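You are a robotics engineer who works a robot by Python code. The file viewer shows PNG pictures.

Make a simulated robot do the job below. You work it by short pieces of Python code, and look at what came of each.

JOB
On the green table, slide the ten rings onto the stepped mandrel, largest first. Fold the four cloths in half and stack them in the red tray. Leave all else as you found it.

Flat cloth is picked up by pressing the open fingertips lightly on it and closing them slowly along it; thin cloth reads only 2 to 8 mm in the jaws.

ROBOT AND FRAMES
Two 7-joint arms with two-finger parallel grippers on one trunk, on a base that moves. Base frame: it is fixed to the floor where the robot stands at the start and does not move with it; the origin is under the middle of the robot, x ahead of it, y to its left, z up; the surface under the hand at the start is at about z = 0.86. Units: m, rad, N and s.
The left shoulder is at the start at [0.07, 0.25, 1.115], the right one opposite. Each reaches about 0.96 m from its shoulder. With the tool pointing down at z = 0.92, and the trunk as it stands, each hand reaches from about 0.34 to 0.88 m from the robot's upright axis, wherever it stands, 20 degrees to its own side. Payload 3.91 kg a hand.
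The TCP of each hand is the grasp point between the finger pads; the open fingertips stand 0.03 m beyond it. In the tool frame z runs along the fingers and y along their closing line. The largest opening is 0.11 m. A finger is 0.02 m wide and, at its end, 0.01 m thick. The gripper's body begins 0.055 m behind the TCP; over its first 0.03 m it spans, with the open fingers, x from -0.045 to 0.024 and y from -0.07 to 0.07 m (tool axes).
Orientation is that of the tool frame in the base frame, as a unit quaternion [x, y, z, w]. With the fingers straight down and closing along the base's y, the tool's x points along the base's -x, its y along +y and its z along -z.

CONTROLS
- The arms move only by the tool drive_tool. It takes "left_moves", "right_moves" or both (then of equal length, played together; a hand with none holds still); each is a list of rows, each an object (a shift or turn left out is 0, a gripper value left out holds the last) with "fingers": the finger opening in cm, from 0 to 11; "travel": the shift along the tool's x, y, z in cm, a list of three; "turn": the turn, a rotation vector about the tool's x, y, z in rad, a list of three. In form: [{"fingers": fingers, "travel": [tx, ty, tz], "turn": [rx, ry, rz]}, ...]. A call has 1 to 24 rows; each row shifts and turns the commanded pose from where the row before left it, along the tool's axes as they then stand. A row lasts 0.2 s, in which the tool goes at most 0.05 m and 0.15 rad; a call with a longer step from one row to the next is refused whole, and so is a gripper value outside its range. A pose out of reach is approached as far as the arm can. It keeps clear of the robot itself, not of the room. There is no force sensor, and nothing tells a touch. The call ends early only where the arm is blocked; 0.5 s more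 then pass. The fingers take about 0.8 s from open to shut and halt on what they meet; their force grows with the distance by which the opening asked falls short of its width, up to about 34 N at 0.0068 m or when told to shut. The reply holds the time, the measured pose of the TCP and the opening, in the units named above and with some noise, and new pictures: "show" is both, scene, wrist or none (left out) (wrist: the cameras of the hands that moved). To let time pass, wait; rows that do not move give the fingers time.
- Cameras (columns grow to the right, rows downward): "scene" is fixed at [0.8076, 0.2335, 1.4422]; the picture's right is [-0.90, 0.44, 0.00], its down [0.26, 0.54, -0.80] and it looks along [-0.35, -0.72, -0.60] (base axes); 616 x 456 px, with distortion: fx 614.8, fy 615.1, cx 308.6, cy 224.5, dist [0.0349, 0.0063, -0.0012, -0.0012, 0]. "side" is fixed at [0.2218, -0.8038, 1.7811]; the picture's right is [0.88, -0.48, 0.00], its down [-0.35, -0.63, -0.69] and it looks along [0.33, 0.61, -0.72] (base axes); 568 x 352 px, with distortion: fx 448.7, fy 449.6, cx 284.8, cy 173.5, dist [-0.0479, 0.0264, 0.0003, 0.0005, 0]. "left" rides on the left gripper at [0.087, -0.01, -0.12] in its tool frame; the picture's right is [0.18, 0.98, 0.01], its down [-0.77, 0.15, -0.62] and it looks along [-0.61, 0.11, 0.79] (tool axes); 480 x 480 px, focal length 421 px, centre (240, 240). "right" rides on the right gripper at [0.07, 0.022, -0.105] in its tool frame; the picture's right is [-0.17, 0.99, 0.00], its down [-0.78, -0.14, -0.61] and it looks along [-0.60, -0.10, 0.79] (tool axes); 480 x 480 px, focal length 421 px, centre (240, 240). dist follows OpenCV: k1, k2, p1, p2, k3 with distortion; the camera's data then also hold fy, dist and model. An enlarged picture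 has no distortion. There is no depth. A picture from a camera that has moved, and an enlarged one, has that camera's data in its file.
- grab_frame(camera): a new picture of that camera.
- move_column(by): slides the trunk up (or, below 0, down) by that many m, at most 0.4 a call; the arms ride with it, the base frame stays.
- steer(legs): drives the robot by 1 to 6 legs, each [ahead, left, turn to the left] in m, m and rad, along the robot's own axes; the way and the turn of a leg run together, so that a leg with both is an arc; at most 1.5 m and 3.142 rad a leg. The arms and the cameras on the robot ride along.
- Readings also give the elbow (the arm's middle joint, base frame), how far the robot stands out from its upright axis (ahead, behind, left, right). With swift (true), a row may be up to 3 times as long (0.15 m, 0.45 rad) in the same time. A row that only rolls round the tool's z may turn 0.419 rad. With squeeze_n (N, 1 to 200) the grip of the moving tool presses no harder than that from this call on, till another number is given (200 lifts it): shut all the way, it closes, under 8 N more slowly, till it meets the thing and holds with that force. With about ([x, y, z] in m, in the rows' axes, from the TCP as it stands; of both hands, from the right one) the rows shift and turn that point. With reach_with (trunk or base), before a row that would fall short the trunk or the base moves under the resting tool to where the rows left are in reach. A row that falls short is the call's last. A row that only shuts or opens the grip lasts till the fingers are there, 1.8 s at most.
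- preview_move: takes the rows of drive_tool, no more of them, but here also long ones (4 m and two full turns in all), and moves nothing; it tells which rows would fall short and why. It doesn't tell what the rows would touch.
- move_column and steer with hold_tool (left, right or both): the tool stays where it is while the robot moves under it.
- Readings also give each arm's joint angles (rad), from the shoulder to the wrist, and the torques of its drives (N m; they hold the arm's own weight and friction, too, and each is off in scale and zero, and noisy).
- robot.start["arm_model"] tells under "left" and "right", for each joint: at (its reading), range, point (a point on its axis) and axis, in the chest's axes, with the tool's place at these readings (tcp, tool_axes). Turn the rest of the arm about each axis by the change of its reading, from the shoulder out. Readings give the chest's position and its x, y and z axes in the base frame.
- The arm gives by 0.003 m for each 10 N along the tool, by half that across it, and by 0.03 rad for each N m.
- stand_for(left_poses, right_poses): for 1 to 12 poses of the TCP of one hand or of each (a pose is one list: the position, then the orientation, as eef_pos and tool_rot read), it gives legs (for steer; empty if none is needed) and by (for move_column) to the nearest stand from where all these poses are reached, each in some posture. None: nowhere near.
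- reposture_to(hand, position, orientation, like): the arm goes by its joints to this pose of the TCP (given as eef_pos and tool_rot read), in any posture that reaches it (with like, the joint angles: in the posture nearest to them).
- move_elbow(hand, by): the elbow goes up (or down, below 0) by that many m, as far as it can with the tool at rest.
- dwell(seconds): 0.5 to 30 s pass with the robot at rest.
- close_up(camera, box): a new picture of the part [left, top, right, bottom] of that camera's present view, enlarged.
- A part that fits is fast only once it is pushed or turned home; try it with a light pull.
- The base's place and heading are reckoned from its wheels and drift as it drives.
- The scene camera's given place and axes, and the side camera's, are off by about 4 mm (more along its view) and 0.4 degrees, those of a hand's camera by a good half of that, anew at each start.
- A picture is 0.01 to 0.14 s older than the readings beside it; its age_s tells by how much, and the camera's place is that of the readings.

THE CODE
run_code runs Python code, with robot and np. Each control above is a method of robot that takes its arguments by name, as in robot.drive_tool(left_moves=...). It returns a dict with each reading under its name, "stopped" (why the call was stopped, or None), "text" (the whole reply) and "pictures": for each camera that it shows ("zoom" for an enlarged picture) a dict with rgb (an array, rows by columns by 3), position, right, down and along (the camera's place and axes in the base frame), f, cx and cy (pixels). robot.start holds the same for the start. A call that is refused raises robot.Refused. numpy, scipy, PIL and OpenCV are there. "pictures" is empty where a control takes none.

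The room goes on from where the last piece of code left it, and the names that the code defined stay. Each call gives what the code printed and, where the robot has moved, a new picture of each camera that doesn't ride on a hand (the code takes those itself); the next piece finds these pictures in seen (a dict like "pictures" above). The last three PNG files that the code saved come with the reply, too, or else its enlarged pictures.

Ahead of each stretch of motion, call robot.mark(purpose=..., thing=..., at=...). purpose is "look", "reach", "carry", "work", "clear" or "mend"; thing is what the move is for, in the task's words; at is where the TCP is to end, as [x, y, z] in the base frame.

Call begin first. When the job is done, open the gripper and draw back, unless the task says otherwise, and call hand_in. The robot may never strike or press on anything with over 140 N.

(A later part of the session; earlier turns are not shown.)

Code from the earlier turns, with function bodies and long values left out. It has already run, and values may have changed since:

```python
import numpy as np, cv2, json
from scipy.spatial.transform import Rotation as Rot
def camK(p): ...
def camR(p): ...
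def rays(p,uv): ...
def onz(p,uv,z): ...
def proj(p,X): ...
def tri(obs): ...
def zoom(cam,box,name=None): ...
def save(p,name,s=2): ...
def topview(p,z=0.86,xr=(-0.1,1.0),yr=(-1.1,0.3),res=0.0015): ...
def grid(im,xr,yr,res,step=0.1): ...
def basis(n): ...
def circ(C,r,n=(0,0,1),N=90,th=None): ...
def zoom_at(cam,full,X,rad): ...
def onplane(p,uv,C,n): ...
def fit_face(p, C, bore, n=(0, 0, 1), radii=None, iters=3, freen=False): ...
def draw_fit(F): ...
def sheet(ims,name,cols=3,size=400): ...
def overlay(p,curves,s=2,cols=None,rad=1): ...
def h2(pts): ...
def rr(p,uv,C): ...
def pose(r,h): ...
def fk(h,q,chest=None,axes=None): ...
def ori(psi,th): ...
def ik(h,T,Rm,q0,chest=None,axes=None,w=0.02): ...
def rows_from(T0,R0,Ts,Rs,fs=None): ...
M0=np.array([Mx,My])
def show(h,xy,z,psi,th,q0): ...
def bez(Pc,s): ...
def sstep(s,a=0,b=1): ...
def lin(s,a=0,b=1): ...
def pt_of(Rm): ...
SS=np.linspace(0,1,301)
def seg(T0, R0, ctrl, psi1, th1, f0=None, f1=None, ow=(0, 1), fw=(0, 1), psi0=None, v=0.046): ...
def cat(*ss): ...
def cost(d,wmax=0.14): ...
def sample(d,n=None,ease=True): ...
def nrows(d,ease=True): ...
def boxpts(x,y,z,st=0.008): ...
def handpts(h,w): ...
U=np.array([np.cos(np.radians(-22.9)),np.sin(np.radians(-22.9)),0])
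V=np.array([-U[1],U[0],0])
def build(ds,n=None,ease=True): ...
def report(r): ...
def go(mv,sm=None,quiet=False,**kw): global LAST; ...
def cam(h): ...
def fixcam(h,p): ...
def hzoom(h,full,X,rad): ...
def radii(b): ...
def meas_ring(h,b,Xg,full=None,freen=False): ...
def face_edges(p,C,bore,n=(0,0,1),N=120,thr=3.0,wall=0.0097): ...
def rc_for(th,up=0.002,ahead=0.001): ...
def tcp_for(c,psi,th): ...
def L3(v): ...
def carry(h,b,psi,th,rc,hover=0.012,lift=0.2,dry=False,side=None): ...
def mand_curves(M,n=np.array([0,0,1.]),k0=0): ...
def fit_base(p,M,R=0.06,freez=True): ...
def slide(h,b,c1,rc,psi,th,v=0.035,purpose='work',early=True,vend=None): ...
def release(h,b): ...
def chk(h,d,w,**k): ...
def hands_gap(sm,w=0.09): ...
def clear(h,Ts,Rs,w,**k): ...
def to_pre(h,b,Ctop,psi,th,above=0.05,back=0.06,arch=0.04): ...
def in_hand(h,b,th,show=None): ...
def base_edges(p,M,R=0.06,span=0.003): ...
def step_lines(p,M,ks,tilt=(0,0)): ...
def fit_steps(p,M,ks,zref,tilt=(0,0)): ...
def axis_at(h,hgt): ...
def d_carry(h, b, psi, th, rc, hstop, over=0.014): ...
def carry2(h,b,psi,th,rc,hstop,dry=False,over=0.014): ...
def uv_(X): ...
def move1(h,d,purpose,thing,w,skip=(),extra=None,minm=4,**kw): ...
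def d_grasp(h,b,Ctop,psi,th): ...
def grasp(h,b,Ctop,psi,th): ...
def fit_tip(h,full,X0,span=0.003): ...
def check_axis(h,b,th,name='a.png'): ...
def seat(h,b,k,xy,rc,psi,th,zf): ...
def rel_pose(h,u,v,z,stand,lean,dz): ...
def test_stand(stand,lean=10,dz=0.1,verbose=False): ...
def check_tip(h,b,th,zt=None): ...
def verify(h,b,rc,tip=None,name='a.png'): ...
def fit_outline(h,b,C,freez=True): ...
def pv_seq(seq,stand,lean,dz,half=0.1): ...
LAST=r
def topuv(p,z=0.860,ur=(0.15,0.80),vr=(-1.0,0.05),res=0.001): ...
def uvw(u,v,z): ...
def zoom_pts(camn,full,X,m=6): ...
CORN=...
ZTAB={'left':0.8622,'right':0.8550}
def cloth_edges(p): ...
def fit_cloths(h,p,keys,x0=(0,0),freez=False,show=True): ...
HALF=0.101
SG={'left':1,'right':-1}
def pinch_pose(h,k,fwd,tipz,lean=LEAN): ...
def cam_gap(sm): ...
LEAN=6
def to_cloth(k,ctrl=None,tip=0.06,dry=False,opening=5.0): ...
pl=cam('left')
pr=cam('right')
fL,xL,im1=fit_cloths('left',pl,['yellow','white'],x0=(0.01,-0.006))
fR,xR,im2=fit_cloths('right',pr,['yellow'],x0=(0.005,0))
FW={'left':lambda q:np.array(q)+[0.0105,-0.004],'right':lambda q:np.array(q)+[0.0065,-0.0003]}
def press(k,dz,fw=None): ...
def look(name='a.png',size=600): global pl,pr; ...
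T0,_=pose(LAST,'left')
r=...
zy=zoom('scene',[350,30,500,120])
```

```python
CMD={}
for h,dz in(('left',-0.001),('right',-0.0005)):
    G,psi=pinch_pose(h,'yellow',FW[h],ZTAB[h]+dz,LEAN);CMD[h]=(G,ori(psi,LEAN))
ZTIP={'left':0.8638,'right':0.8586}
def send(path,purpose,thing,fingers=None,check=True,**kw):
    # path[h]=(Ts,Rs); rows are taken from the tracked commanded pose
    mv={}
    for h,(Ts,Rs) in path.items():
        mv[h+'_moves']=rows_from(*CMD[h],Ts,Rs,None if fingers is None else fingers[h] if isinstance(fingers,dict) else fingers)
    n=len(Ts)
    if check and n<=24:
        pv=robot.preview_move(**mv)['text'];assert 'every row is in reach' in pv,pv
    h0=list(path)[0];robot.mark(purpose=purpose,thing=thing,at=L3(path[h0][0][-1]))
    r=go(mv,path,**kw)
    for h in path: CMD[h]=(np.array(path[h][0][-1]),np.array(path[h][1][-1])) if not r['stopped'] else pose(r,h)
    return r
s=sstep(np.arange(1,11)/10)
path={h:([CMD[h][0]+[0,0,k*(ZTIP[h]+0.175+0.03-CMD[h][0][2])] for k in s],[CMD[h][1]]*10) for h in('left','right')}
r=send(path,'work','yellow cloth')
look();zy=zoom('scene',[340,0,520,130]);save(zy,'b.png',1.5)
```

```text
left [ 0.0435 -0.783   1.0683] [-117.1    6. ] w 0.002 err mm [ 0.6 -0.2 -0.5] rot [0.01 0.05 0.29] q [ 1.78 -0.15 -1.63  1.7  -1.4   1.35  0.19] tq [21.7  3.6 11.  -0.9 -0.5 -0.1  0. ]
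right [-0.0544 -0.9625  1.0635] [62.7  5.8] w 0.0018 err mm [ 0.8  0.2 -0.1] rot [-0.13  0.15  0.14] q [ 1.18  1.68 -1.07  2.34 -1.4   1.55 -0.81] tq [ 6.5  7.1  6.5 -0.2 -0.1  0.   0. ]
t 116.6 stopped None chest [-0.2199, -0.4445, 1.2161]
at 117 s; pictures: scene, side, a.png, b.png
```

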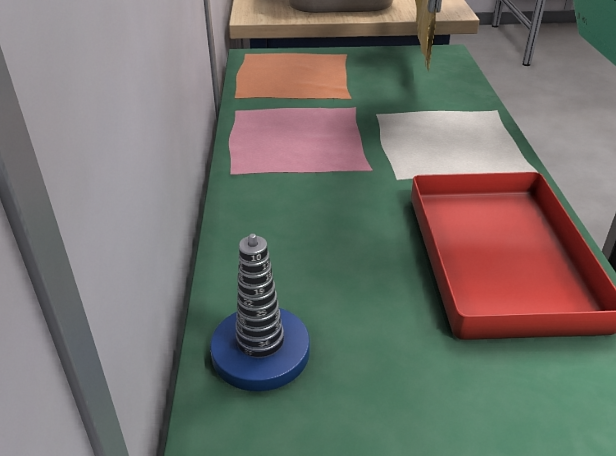

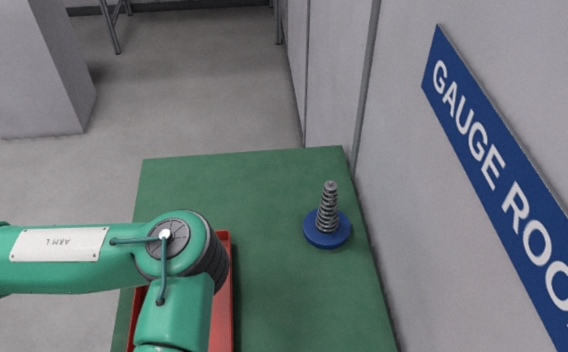

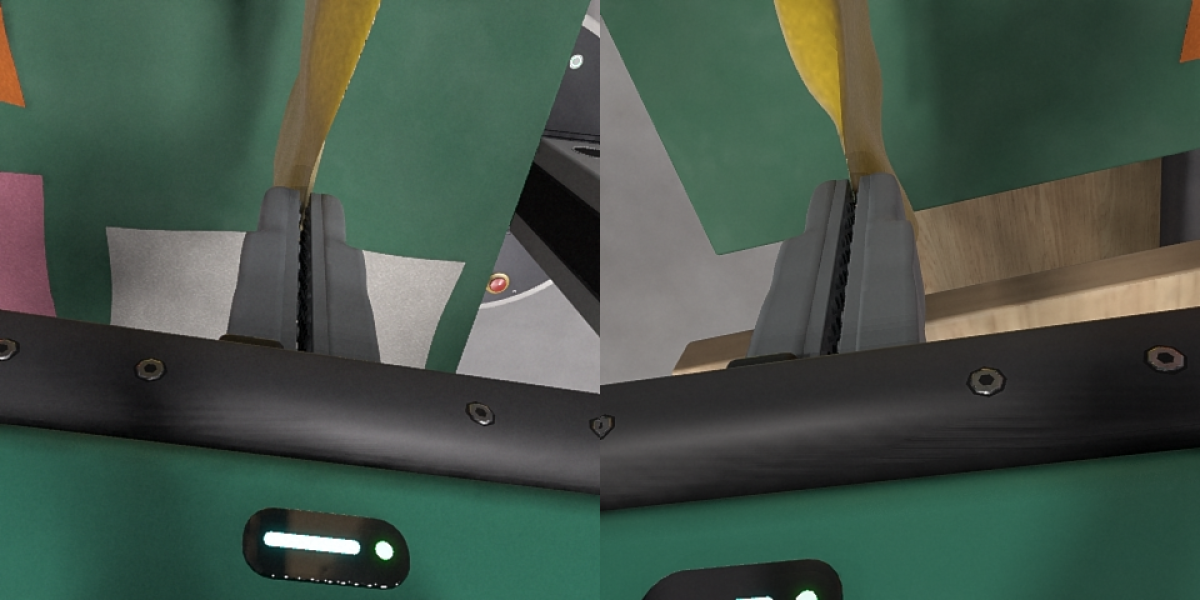

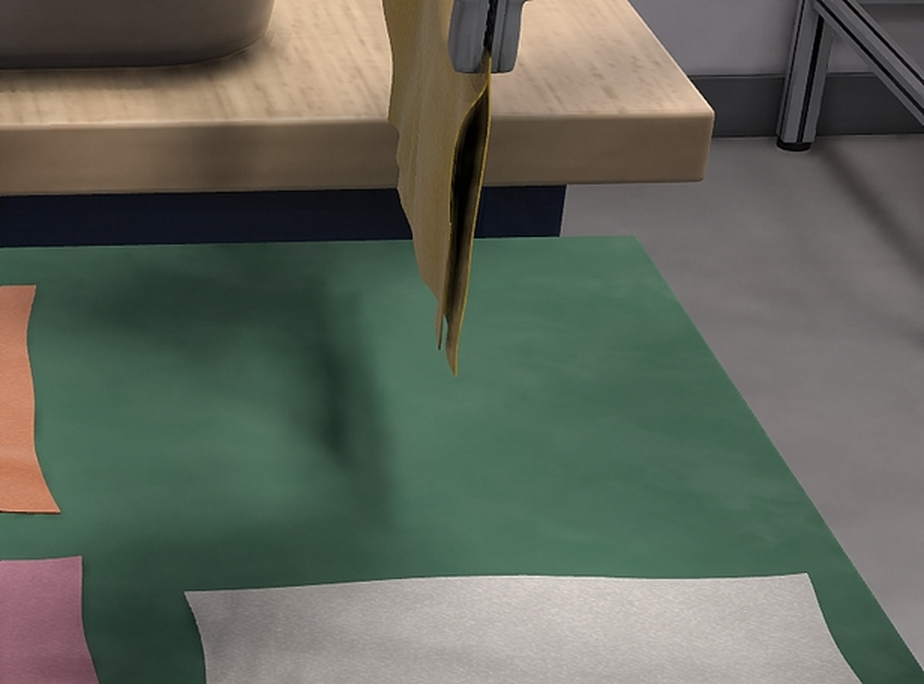

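```python
def onv(p,uv,v):
    X=onplane(p,np.atleast_2d(uv),v*V,V);return np.c_[X@U,X[:,2]].round(4)
print('corners',onv(zy,np.array([(457,375),(439,350)])/1.5,-0.68),'tip',onv(zy,np.array([(487,72)])/1.5,-0.693))
OFF={'left':np.array([0.0105,-0.004]),'right':np.array([0.0065,-0.0003])}
def pair(u,v,z,phi,alpha,half=HALF,off=None,lean=None):
    out={};dv=np.array([-np.sin(np.radians(phi)),np.cos(np.radians(phi))]);d3=dv[0]*U+dv[1]*V
    for h in('left','right'):
        q=np.array([u,v])+SG[h]*half*dv+(off or OFF)[h];w=-SG[h]*d3
        Rm=Rot.from_rotvec(d3*np.radians(alpha)).as_matrix()@ori(np.degrees(np.arctan2(w[1],w[0])),LEAN if lean is None else lean)
        out[h]=(uvw(q[0],q[1],ZTIP[h]+z)-0.03*Rm[:,2],Rm)
    return out
def cloth_frame(k):
    c=CORN[k];ml=(c[0]+c[3])/2;mr=(c[1]+c[2])/2;cen=(ml+mr)/2+[0.001,0];dv=ml-mr
    return cen[0],cen[1],np.degrees(np.arctan2(-dv[0],dv[1]))
def to_path(ps): return {h:([p[h][0] for p in ps],[p[h][1] for p in ps]) for h in('left','right')}
def arc_s(Pc,n,a=0.3):
    # n points along a Bezier with a smooth start and stop
    D=bez(Pc,SS);c=np.r_[0,np.cumsum(np.linalg.norm(np.diff(D[:,:3],axis=0),axis=1))]
    t=(np.arange(n)+0.5)/n;w=np.minimum(1,np.minimum(t,1-t)/a+0.08);s=np.cumsum(w)/w.sum()
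    return np.array([np.interp(s*c[-1],c,D[:,k]) for k in range(D.shape[1])]).T,s
def mixoff(o0,o1,s): return {h:o0[h]*(1-s)+o1[h]*s for h in o0}
OFFT={'left':np.array([0.015,-0.004]),'right':np.array([0.012,-0.0003])}
TV=-0.1465;UE=0.266
u0,v0,ph0=cloth_frame('yellow');print(u0,v0,ph0,[np.abs(pair(u0,v0,0.175,ph0,0)[h][0]-CMD[h][0]).max() for h in CMD])
Q,s=arc_s([[u0,v0,0.175],[u0+0.04,v0+0.2,0.18],[0.40,-0.33,0.18],[UE-0.006,TV,0.172]],22,a=0.22)
ps=[pair(*q,ph0*(1-k),0,HALF-0.002*min(1,3*k),mixoff(OFF,OFFT,k)) for q,k in zip(Q,s)];pathC=to_path(ps)
print(np.linalg.norm(np.diff(Q,axis=0),axis=1).round(3))
mv={h+'_moves':rows_from(*CMD[h],*pathC[h]) for h in pathC};print(robot.preview_move(**mv)['text'])
def lay_poses(zs,L=0.112,ue=UE,tv=TV,n=12,alpha=30,half=HALF-0.002,z0=None,phi=0):
    Pc=[[ue-0.006,L+zs+0.03 if z0 is None else z0],[ue-0.004,L+zs-0.012],[ue+0.062,zs+0.075],[ue+L-0.008,zs+0.012]]
    Q,s=arc_s(Pc,n,a=0.25)
    return [pair(q[0],tv,q[1],phi,alpha*float(sstep((q[0]-ue)/L,0.05,1.0)),half,OFFT) for q in Q],Q
psL,QL=lay_poses(0.002,z0=0.172);print(QL.round(3))
pl_=to_path(ps[3::3]+ps[-1:]+psL);mv={h+'_moves':rows_from(*CMD[h],*pl_[h]) for h in pl_};print(robot.preview_move(**mv)['text'])
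```

```text
corners [[0.3364 0.9178]
 [0.345  0.9287]] tip [[0.336  1.0366]]
0.3254 -0.804225 -4.500379727770063 [np.float64(0.00016434313895175023), np.float64(0.00016434313895175023)]
[0.015 0.023 0.03  0.038 0.038 0.038 0.038 0.038 0.038 0.038 0.038 0.038
 0.038 0.038 0.038 0.038 0.038 0.03  0.023 0.015 0.007]
every row is in reach
[[0.26  0.167]
 [0.262 0.155]
 [0.267 0.137]
 [0.277 0.118]
 [0.29  0.102]
 [0.304 0.087]
 [0.318 0.072]
 [0.333 0.057]
 [0.348 0.042]
 [0.36  0.028]
 [0.367 0.018]
 [0.37  0.014]]
every row is in reach
at 117 s; pictures: scene, side
```

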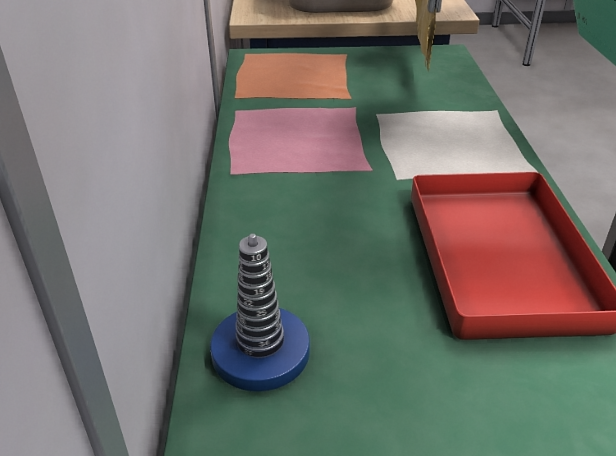

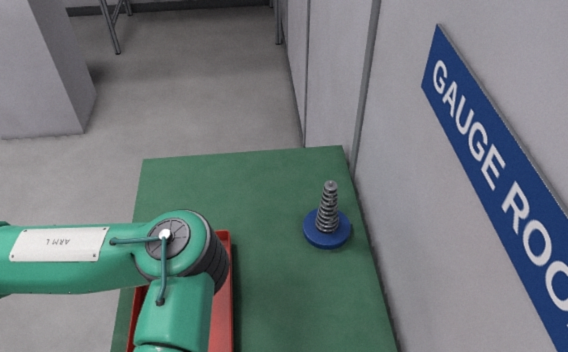

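```python
Q,s=arc_s([[u0,v0,0.175],[u0+0.04,v0+0.2,0.20],[0.40,-0.33,0.20],[UE-0.004,TV,0.18]],22,a=0.22)
ps=[pair(*q,ph0*(1-k),0,HALF-0.002*min(1,3*k),mixoff(OFF,OFFT,k)) for q,k in zip(Q,s)]
r=send(to_path(ps),'carry','yellow cloth')
look();zy=zoom('scene',[400,60,616,350]);save(zy,'b.png',2)
```

```text
left [ 0.2337 -0.1517  1.0722] [-112.7    6.1] w 0.002 err mm [-2.6  0.6 -1.4] rot [-0.13 -0.02  0.19] q [ 1.85  1.83 -1.64  2.4  -1.38  1.7  -0.98] tq [ 3.7 -4.1  8.4 -0.5 -0.2 -0.   0. ]
right [ 0.1565 -0.3356  1.0648] [66.8  5.9] w 0.0018 err mm [ 1.   0.3 -3.6] rot [-0.03  0.08 -0.29] q [ 1.5  -0.29 -1.43  1.74 -1.66  1.65  0.45] tq [20.5 -1.5  9.1  0.9  0.   0.1  0.1]
t 122.7 stopped None chest [-0.218, -0.4388, 1.2161]
at 123 s; pictures: scene, side, a.png, b.png
```

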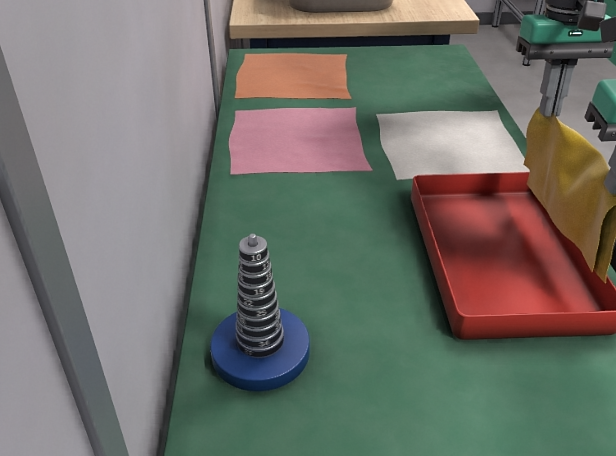

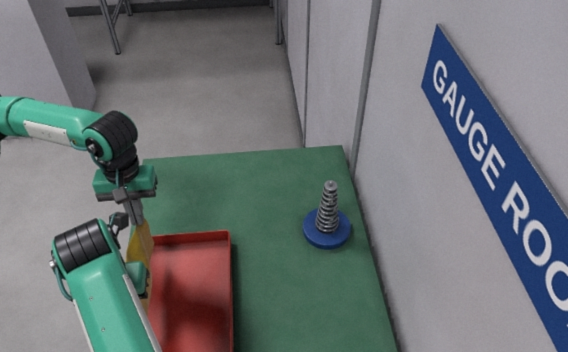

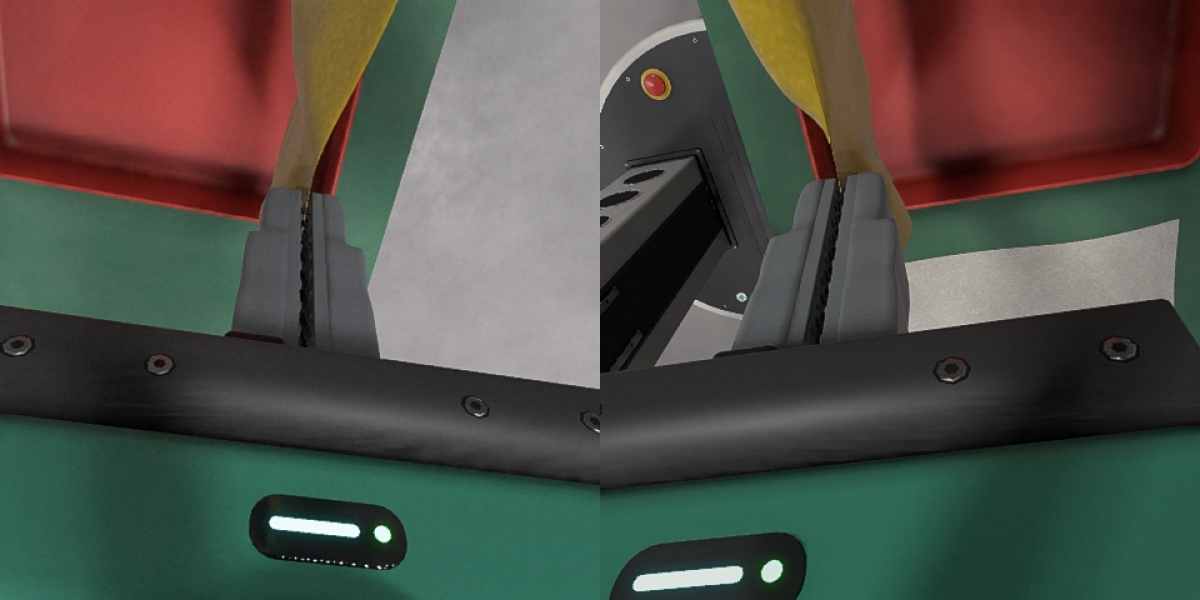

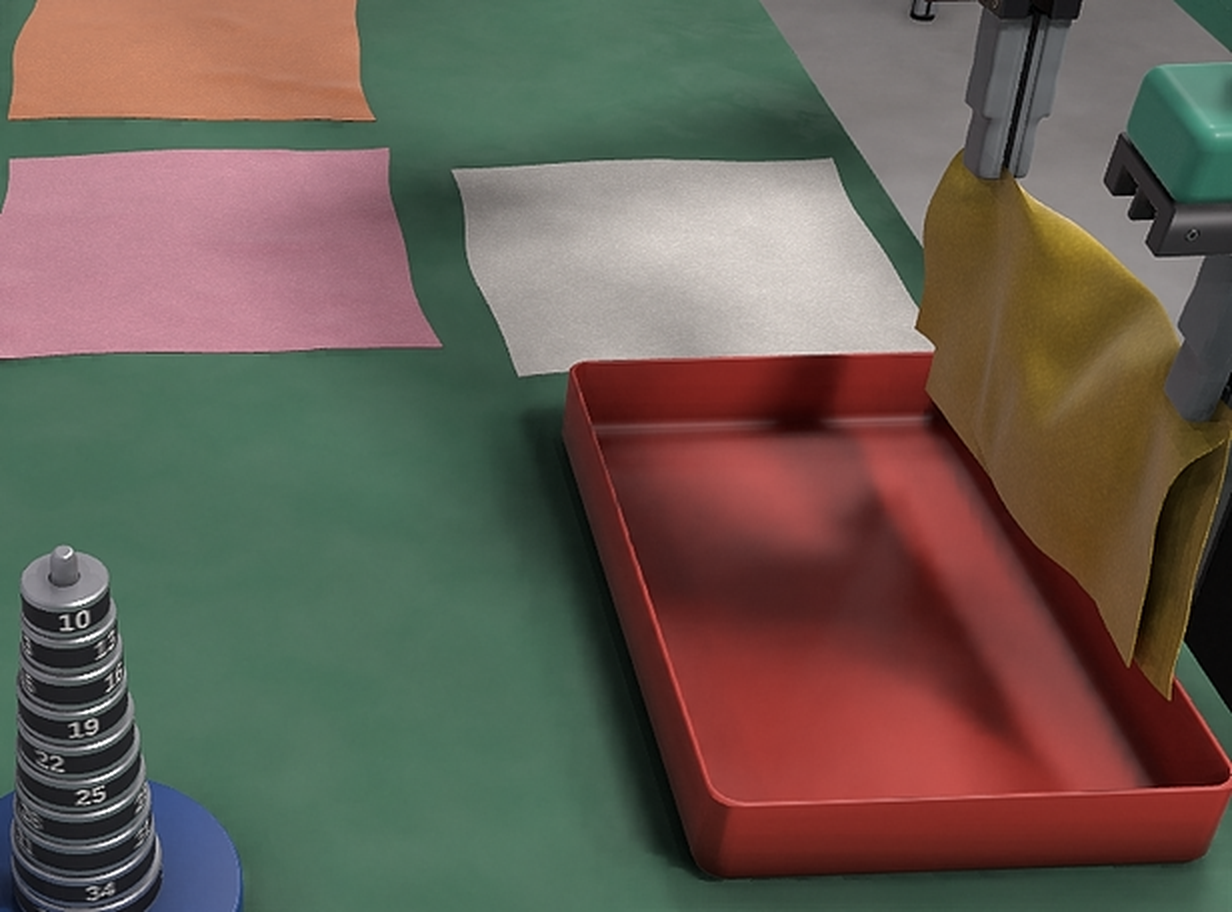

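```python
k_=480/600
def px(uv): return (np.array(uv,float)+0.5)*k_-0.5
print('L end',uv_(onz(pl,px([(0,176),(255,219)]),ZTAB['left']+0.045)).tolist(),'near',uv_(onz(pl,px([(361,100),(336,192)]),ZTAB['left']+0.045)).tolist())
print('R end',uv_(onz(pr,px([(305,208),(580,170)]),ZTAB['right']+0.046)).tolist(),'near',uv_(onz(pr,px([(197,113),(216,178)]),ZTAB['right']+0.046)).tolist())
print('R white corner',uv_(onz(pr,px([(579,219)]),ZTAB['right']+0.002)),CORN['white'][0])
for h in CMD:
    T,Rm=pose(LAST,h);tip=T+0.03*Rm[:,2];print(h,uv_(tip),tip[2].round(4))
print('left corners',onv(zy,h2([(1130,665),(1170,699)]),-0.024),'left tip',onv(zy,h2([(1205,420)]),-0.038))
print('right corner',onv(zy,h2([(916,328)]),-0.27),'right tip',onv(zy,h2([(1003,178)]),-0.237))
zs=zoom('side',[80,170,240,300]);save(zs,'a.png',2)
```

```text
L end [[0.4352, 0.0093], [0.2888, 0.0097]] near [[0.2428, -0.0679], [0.2447, -0.0155]]
R end [[0.2799, -0.3024], [0.4308, -0.3062]] near [[0.2338, -0.2411], [0.2345, -0.2765]]
R white corner [[ 0.4538 -0.3588]] [ 0.4525 -0.3603]
left [[ 0.2744 -0.052 ]] 1.0424
right [[ 0.2747 -0.2451]] 1.035
left corners [[0.2736 0.9364]
 [0.2519 0.9173]] left tip [[0.2698 1.0431]]
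right corner [[0.2774 0.9405]] right tip [[0.2698 1.0391]]
at 123 s; pictures: a.png
```

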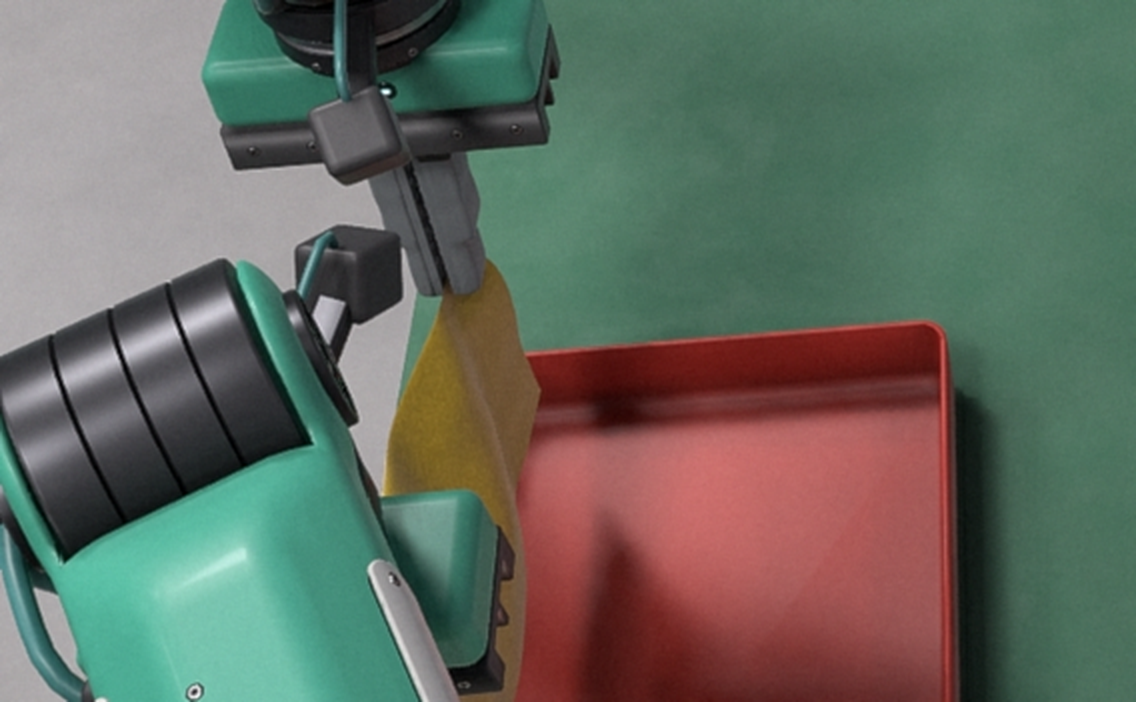

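```python
OFFT={'left':np.array([0.010,-0.003]),'right':np.array([0.003,0.0])}
def wall_gap(path,w):
    out={}
    for h,(Ts,Rs) in path.items():
        pp=np.vstack(list(handpts(h,w).values()));X=np.concatenate([t+pp@a.T for t,a in zip(Ts,Rs)])
        u=X@U-OFFT[h][0];v=X@V-OFFT[h][1];z=X[:,2]-(ZTIP[h]-0.002)
        du=np.abs(u-0.3385)-0.1045;dv=np.abs(v+0.146)-0.1565;sd=np.where((du>0)&(dv>0),np.hypot(du,dv),np.maximum(du,dv))
        g=np.hypot(np.maximum(np.abs(sd)-0.002,0),np.maximum(z-0.046,0)).min()
        m=(np.hypot(np.linalg.norm(X[:,:2]-M0,axis=1)-0.03,np.maximum(z-0.185,0))).min()
        out[h]='wall %.0f low %.0f mandrel %.0f'%(g*1e3,z.min()*1e3,m*1e3)
    return out
def lay_poses(zs,L=0.113,ue=0.270,tv=TV,n=13,alpha=30,half=HALF-0.0005,z0=0.18,us=None,phi=0):
    Pc=[[ue-0.002 if us is None else us,z0],[ue-0.002,L+zs-0.015],[ue+0.06,zs+0.075],[ue+L-0.008,zs+0.011]]
    Q,s=arc_s(Pc,n,a=0.25)
    return [pair(q[0],tv,q[1],phi,alpha*float(sstep((q[0]-ue)/L,0.05,1.0)),half,OFFT) for q in Q],Q
psL,QL=lay_poses(0.002);pathL=to_path(psL);print(QL.round(3).tolist());print(wall_gap(pathL,0.002),wall_gap(to_path(psL[-1:]),0.022))
r=send(pathL,'carry','yellow cloth')
look();zy=zoom('scene',[390,130,616,350]);save(zy,'b.png',2)
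```

```text
[[0.268, 0.175], [0.269, 0.165], [0.272, 0.148], [0.278, 0.129], [0.288, 0.112], [0.3, 0.096], [0.313, 0.081], [0.327, 0.067], [0.341, 0.053], [0.355, 0.038], [0.366, 0.025], [0.372, 0.017], [0.375, 0.013]]
{'left': 'wall 21 low 9 mandrel 104', 'right': 'wall 21 low 9 mandrel 242'} {'left': 'wall 15 low 4 mandrel 104', 'right': 'wall 15 low 4 mandrel 242'}
left [ 0.3481 -0.1969  0.9009] [-112.8    7.3] w 0.002 err mm [-2.3  0.9 -1.9] rot [-0.24  0.23  0.29] q [ 1.58  1.24 -1.98  1.76 -1.3   1.58 -1.07] tq [16.4  1.1 10.2  1.3 -0.2  0.4  0.1]
right [ 0.2653 -0.3838  0.8946] [67.1  6.9] w 0.0018 err mm [ 0.9 -0.6 -3. ] rot [-0.06 -0.11  0.05] q [ 1.18 -0.22 -1.49  1.17 -1.47  1.56 -0.17] tq [23.7 -6.6  7.   3.7  0.3  0.2  0.1]
t 125.7 stopped None chest [-0.2167, -0.4393, 1.2167]
at 126 s; pictures: scene, side, a.png, b.png
```

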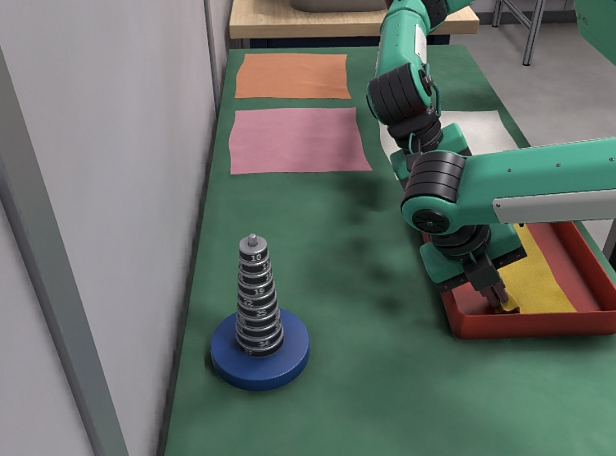

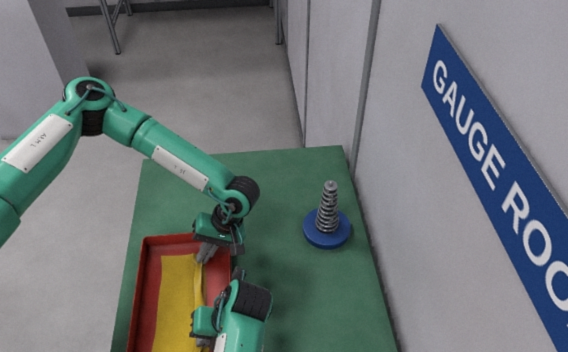

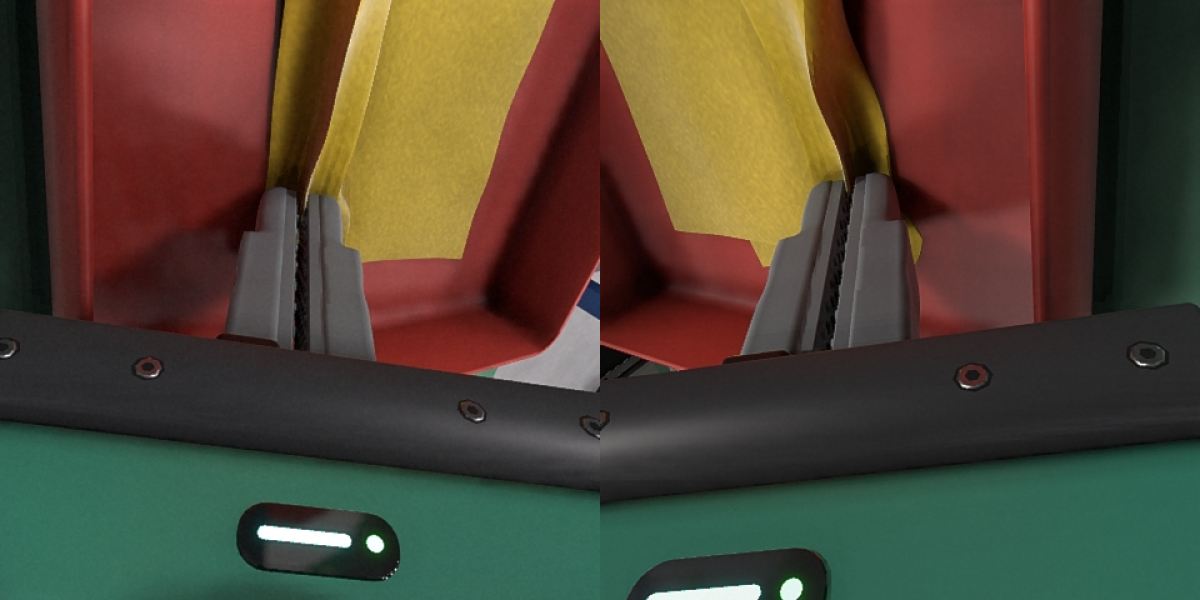

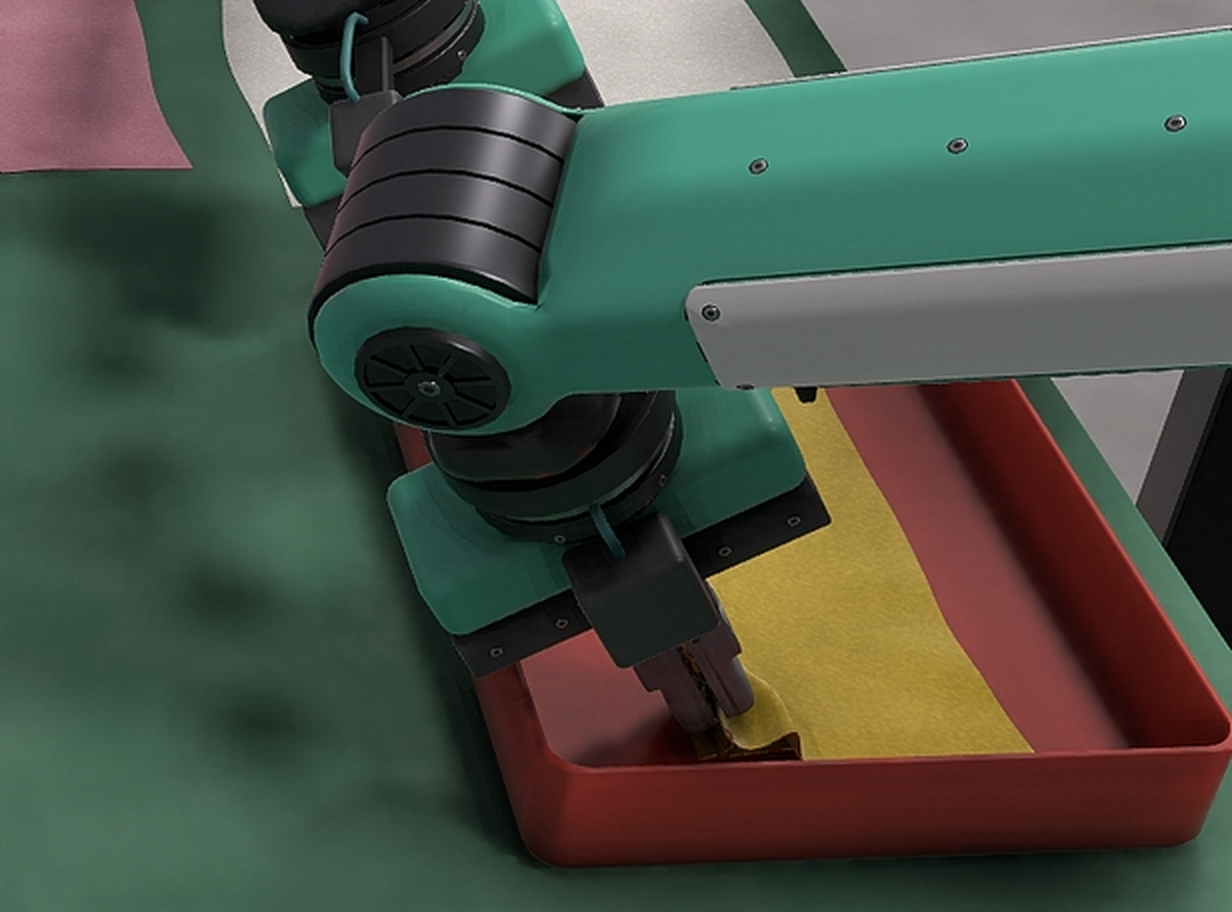

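```python
zs=zoom('side',[135,230,245,352]);save(zs,'a.png',2.2)
z1=fixcam('left',zoom('left',[180,0,420,240]));z2=fixcam('right',zoom('right',[30,0,290,260]))
def br(im,g=1.5): return np.clip(im*g,0,255).astype(np.uint8)
sheet([br(z1['rgb']),br(z2['rgb'])],'b.png',cols=2,size=720)
zz=zoom('scene',[485,270,585,330]);save(br(zz['rgb']),'c.png',1.6)
print('L top corner',uv_(onz(pl,px([(463,258)]),ZTIP['left']+0.004))-OFFT['left'],'bulge',uv_(onz(pl,px([(270,120)]),ZTIP['left']+0.006))-OFFT['left'])
print('R top corner',uv_(onz(pr,px([(75,232)]),ZTIP['right']+0.004))-OFFT['right'],'lower corner',uv_(onz(pr,px([(162,266)]),ZTIP['right']+0.002))-OFFT['right'],'bulge',uv_(onz(pr,px([(287,130),(322,245)]),ZTIP['right']+0.006))-OFFT['right'])
```

```text
L top corner [[ 0.2744 -0.0191]] bulge [[ 0.3846 -0.0764]]
R top corner [[ 0.2701 -0.2665]] lower corner [[ 0.3143 -0.2787]] bulge [[ 0.3875 -0.2257]
 [ 0.3924 -0.2597]]
at 126 s; pictures: a.png, b.png, c.png
```

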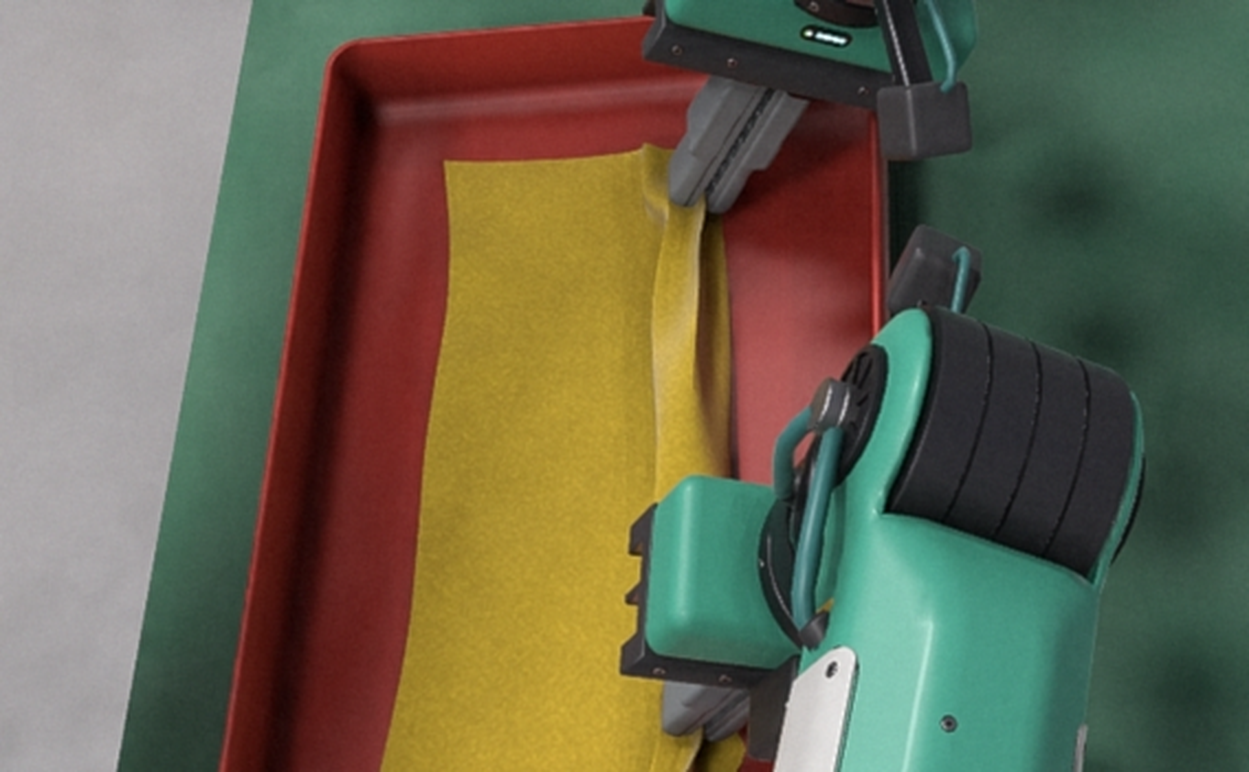

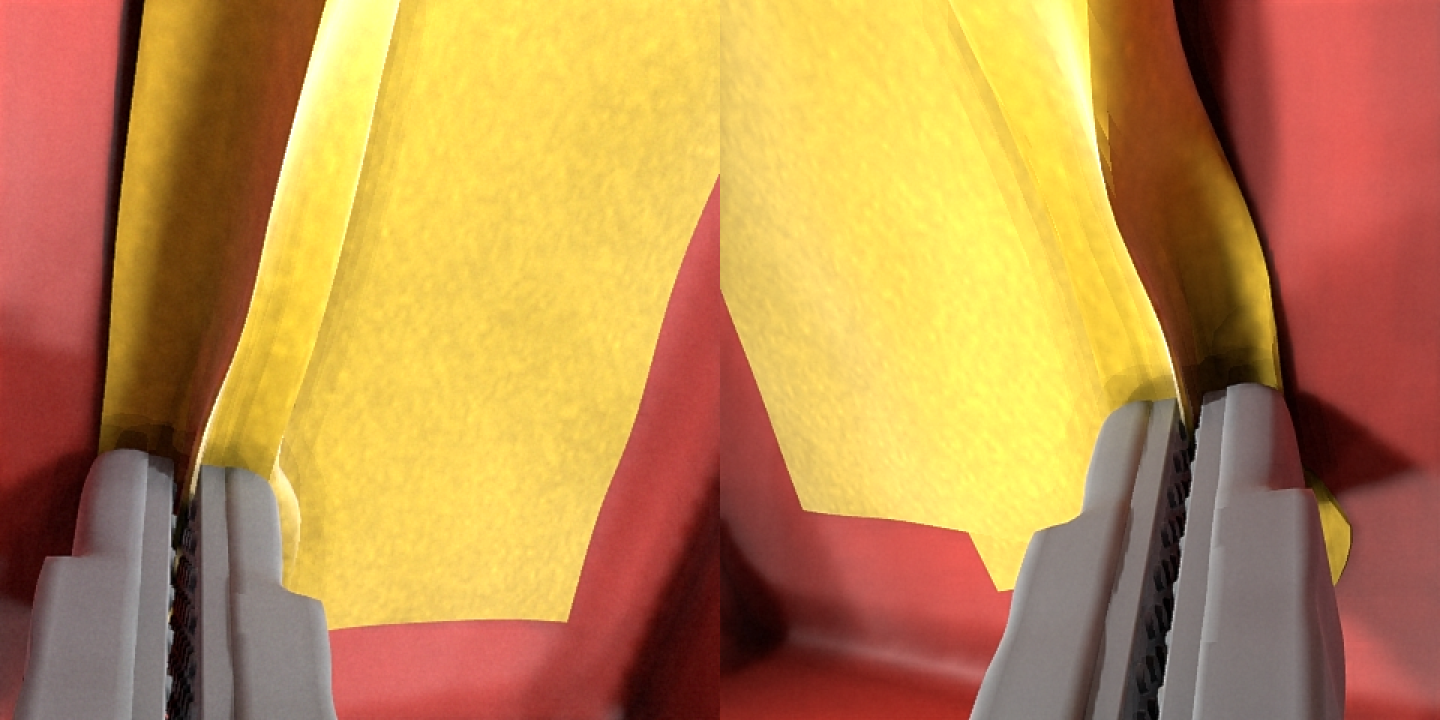

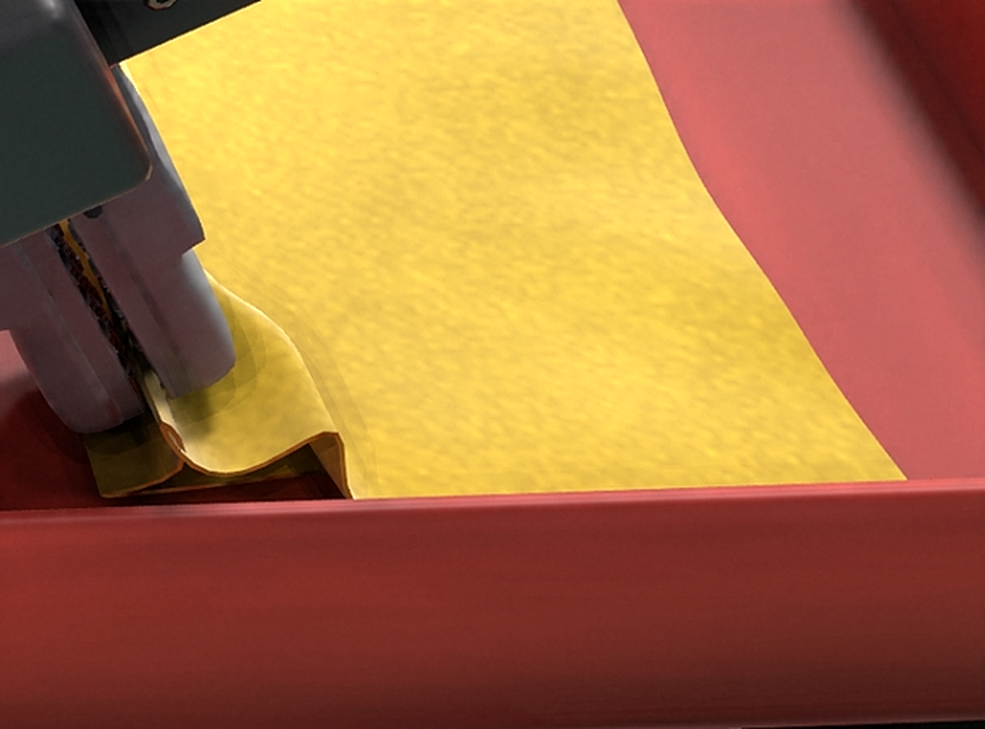

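```python
Q,s=arc_s([[0.375,0.013],[0.35,0.07],[0.28,0.125],[0.254,0.140]],9,a=0.3)
ps=[pair(q[0],TV,q[1],0,30*(1-float(sstep(k,0,0.9))),HALF+0.0005*k,OFFT) for q,k in zip(Q,s)]
r=send(to_path(ps),'mend','yellow cloth')
look();zy=zoom('scene',[470,100,616,340]);save(br(zy['rgb'],1.3),'b.png',2)
zs=zoom('side',[100,200,200,352]);save(br(zs['rgb'],1.3),'c.png',2)
```

```text
left [ 0.2236 -0.1432  1.0319] [-112.7    6.3] w 0.002 err mm [-2.1  0.9 -1.7] rot [-0.09  0.55  0.16] q [ 1.82  1.88 -1.74  2.42 -1.48  1.62 -1.02] tq [ 1.9 -4.   8.8  0.3 -0.2 -0.1  0.1]
right [ 0.14   -0.3315  1.0253] [67.   5.6] w 0.0018 err mm [ 1.  -0.2 -3.1] rot [-0.28  0.45 -0.12] q [ 1.47 -0.29 -1.51  1.78 -1.7   1.59  0.49] tq [19.5 -2.8  8.7  0.6 -0.2 -0.  -0. ]
t 128.0 stopped None chest [-0.2185, -0.4385, 1.2157]
at 129 s; pictures: scene, side, a.png, b.png, c.png
```

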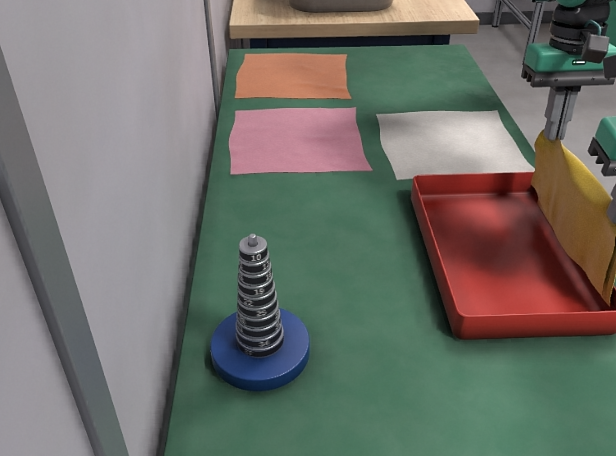

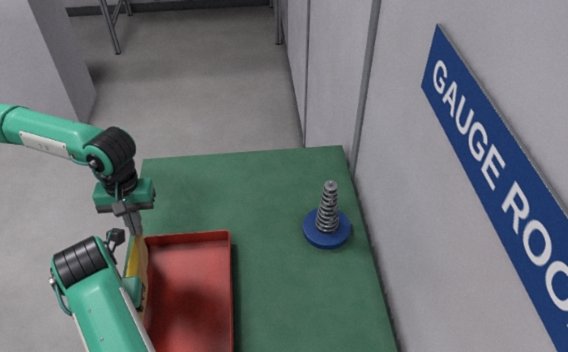

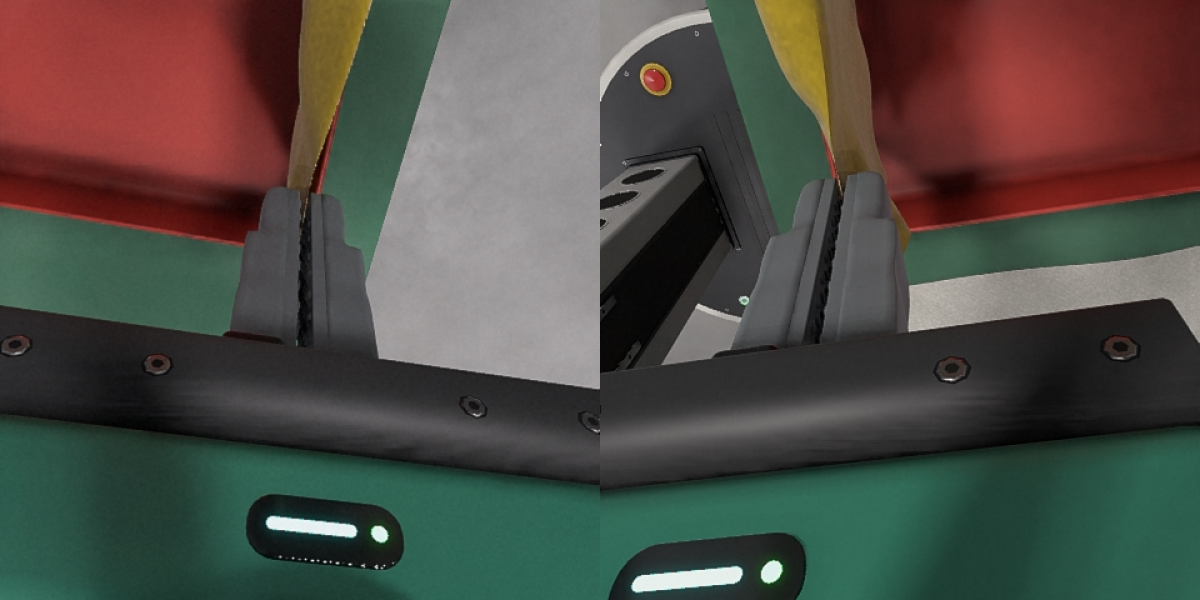

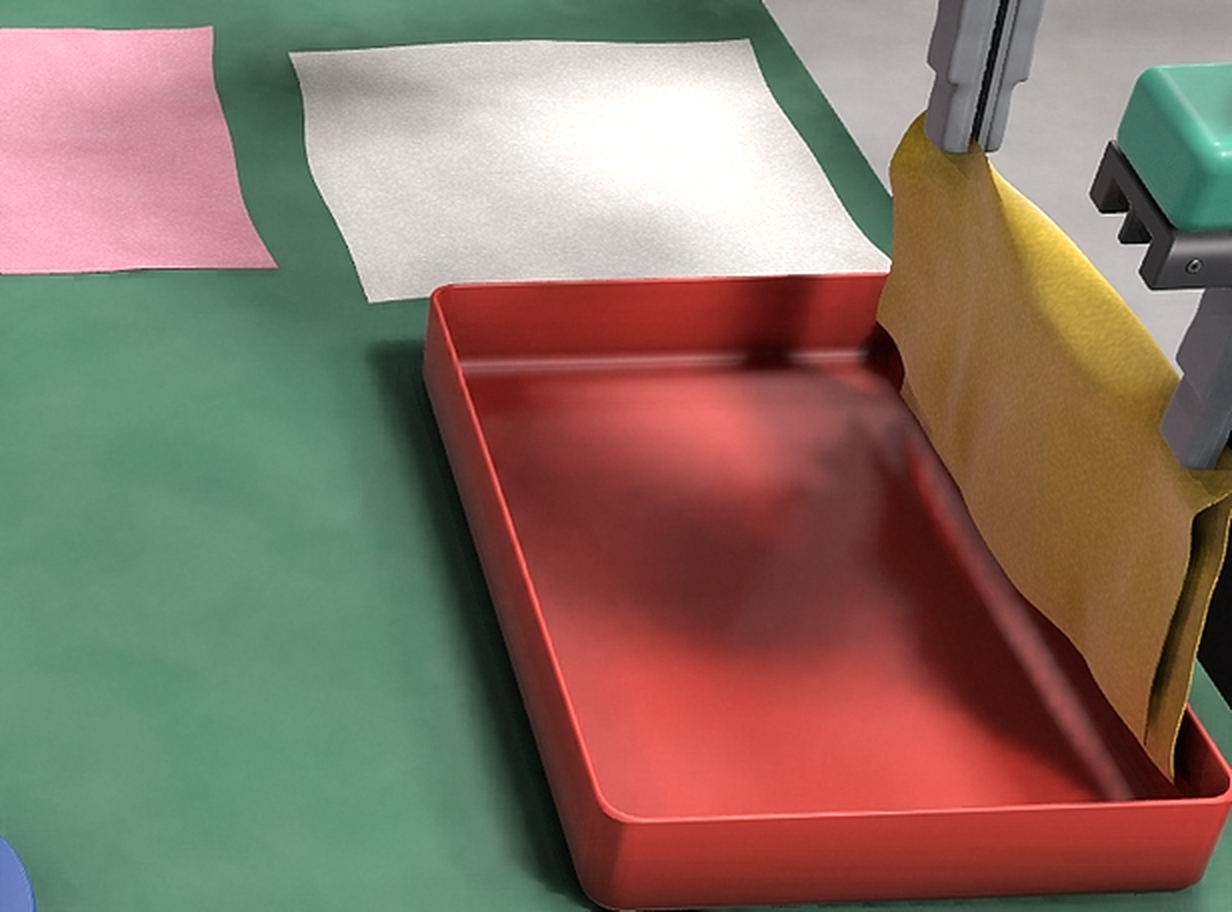

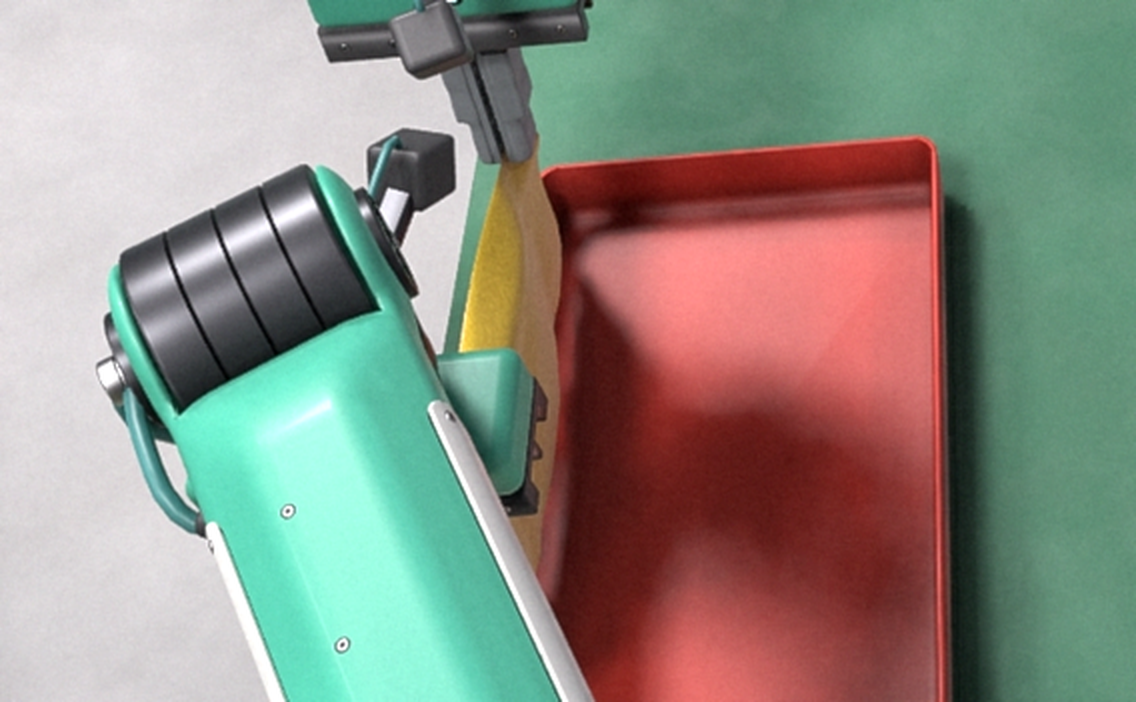

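```python
from scipy.interpolate import PchipInterpolator
def resync():
    for h in('left','right'): CMD[h]=pose(LAST,h)
resync()
LAYP=np.array([(0.255,0.124),(0.262,0.110),(0.283,0.098),(0.310,0.085),(0.337,0.069),(0.360,0.052),(0.378,0.036),(0.389,0.023),(0.394,0.015),(0.395,0.012)])
def lay_rows(zs,alpha=22,du=0.0,half=HALF,tv=TV,phi=0,P_=None):
    P_=LAYP if P_ is None else P_
    return [pair(q[0]+du,tv,q[1]+zs,phi,alpha*float(sstep((q[0]-0.255)/0.14,0.0,1.0)),half,OFFT) for q in P_]
psL=lay_rows(0.002);print(wall_gap(to_path(psL),0.002),wall_gap(to_path(psL[-1:]),0.018))
r=send(to_path(psL),'mend','yellow cloth')
def lay_look():
    look()
    zs=zoom('side',[135,230,245,352]);save(zs,'b.png',2)
    zz=zoom('scene',[475,260,595,335]);save(br(zz['rgb']),'c.png',1.6)
lay_look()
```

```text
{'left': 'wall 14 low 11 mandrel 113', 'right': 'wall 14 low 11 mandrel 240'} {'left': 'wall 6 low 8 mandrel 113', 'right': 'wall 6 low 8 mandrel 240'}
left [ 0.367  -0.2039  0.9068] [-112.9    6.5] w 0.002 err mm [ 1.3 -0.2  1.3] rot [-0.19 -0.42 -0.02] q [ 1.61  1.26 -1.97  1.79 -1.36  1.49 -1.07] tq [15.7  0.7 10.3  1.2 -0.2  0.2  0. ]
right [ 0.2798 -0.3902  0.9007] [67.3  6.5] w 0.0018 err mm [ 0.4 -0.1  0.4] rot [-0.06 -0.15  0.17] q [ 1.23 -0.22 -1.52  1.21 -1.54  1.52 -0.14] tq [23.8 -6.4  7.   3.6  0.2  0.1  0. ]
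t 131.0 stopped None chest [-0.2167, -0.4394, 1.2169]
at 131 s; pictures: scene, side, a.png, b.png, c.png
```

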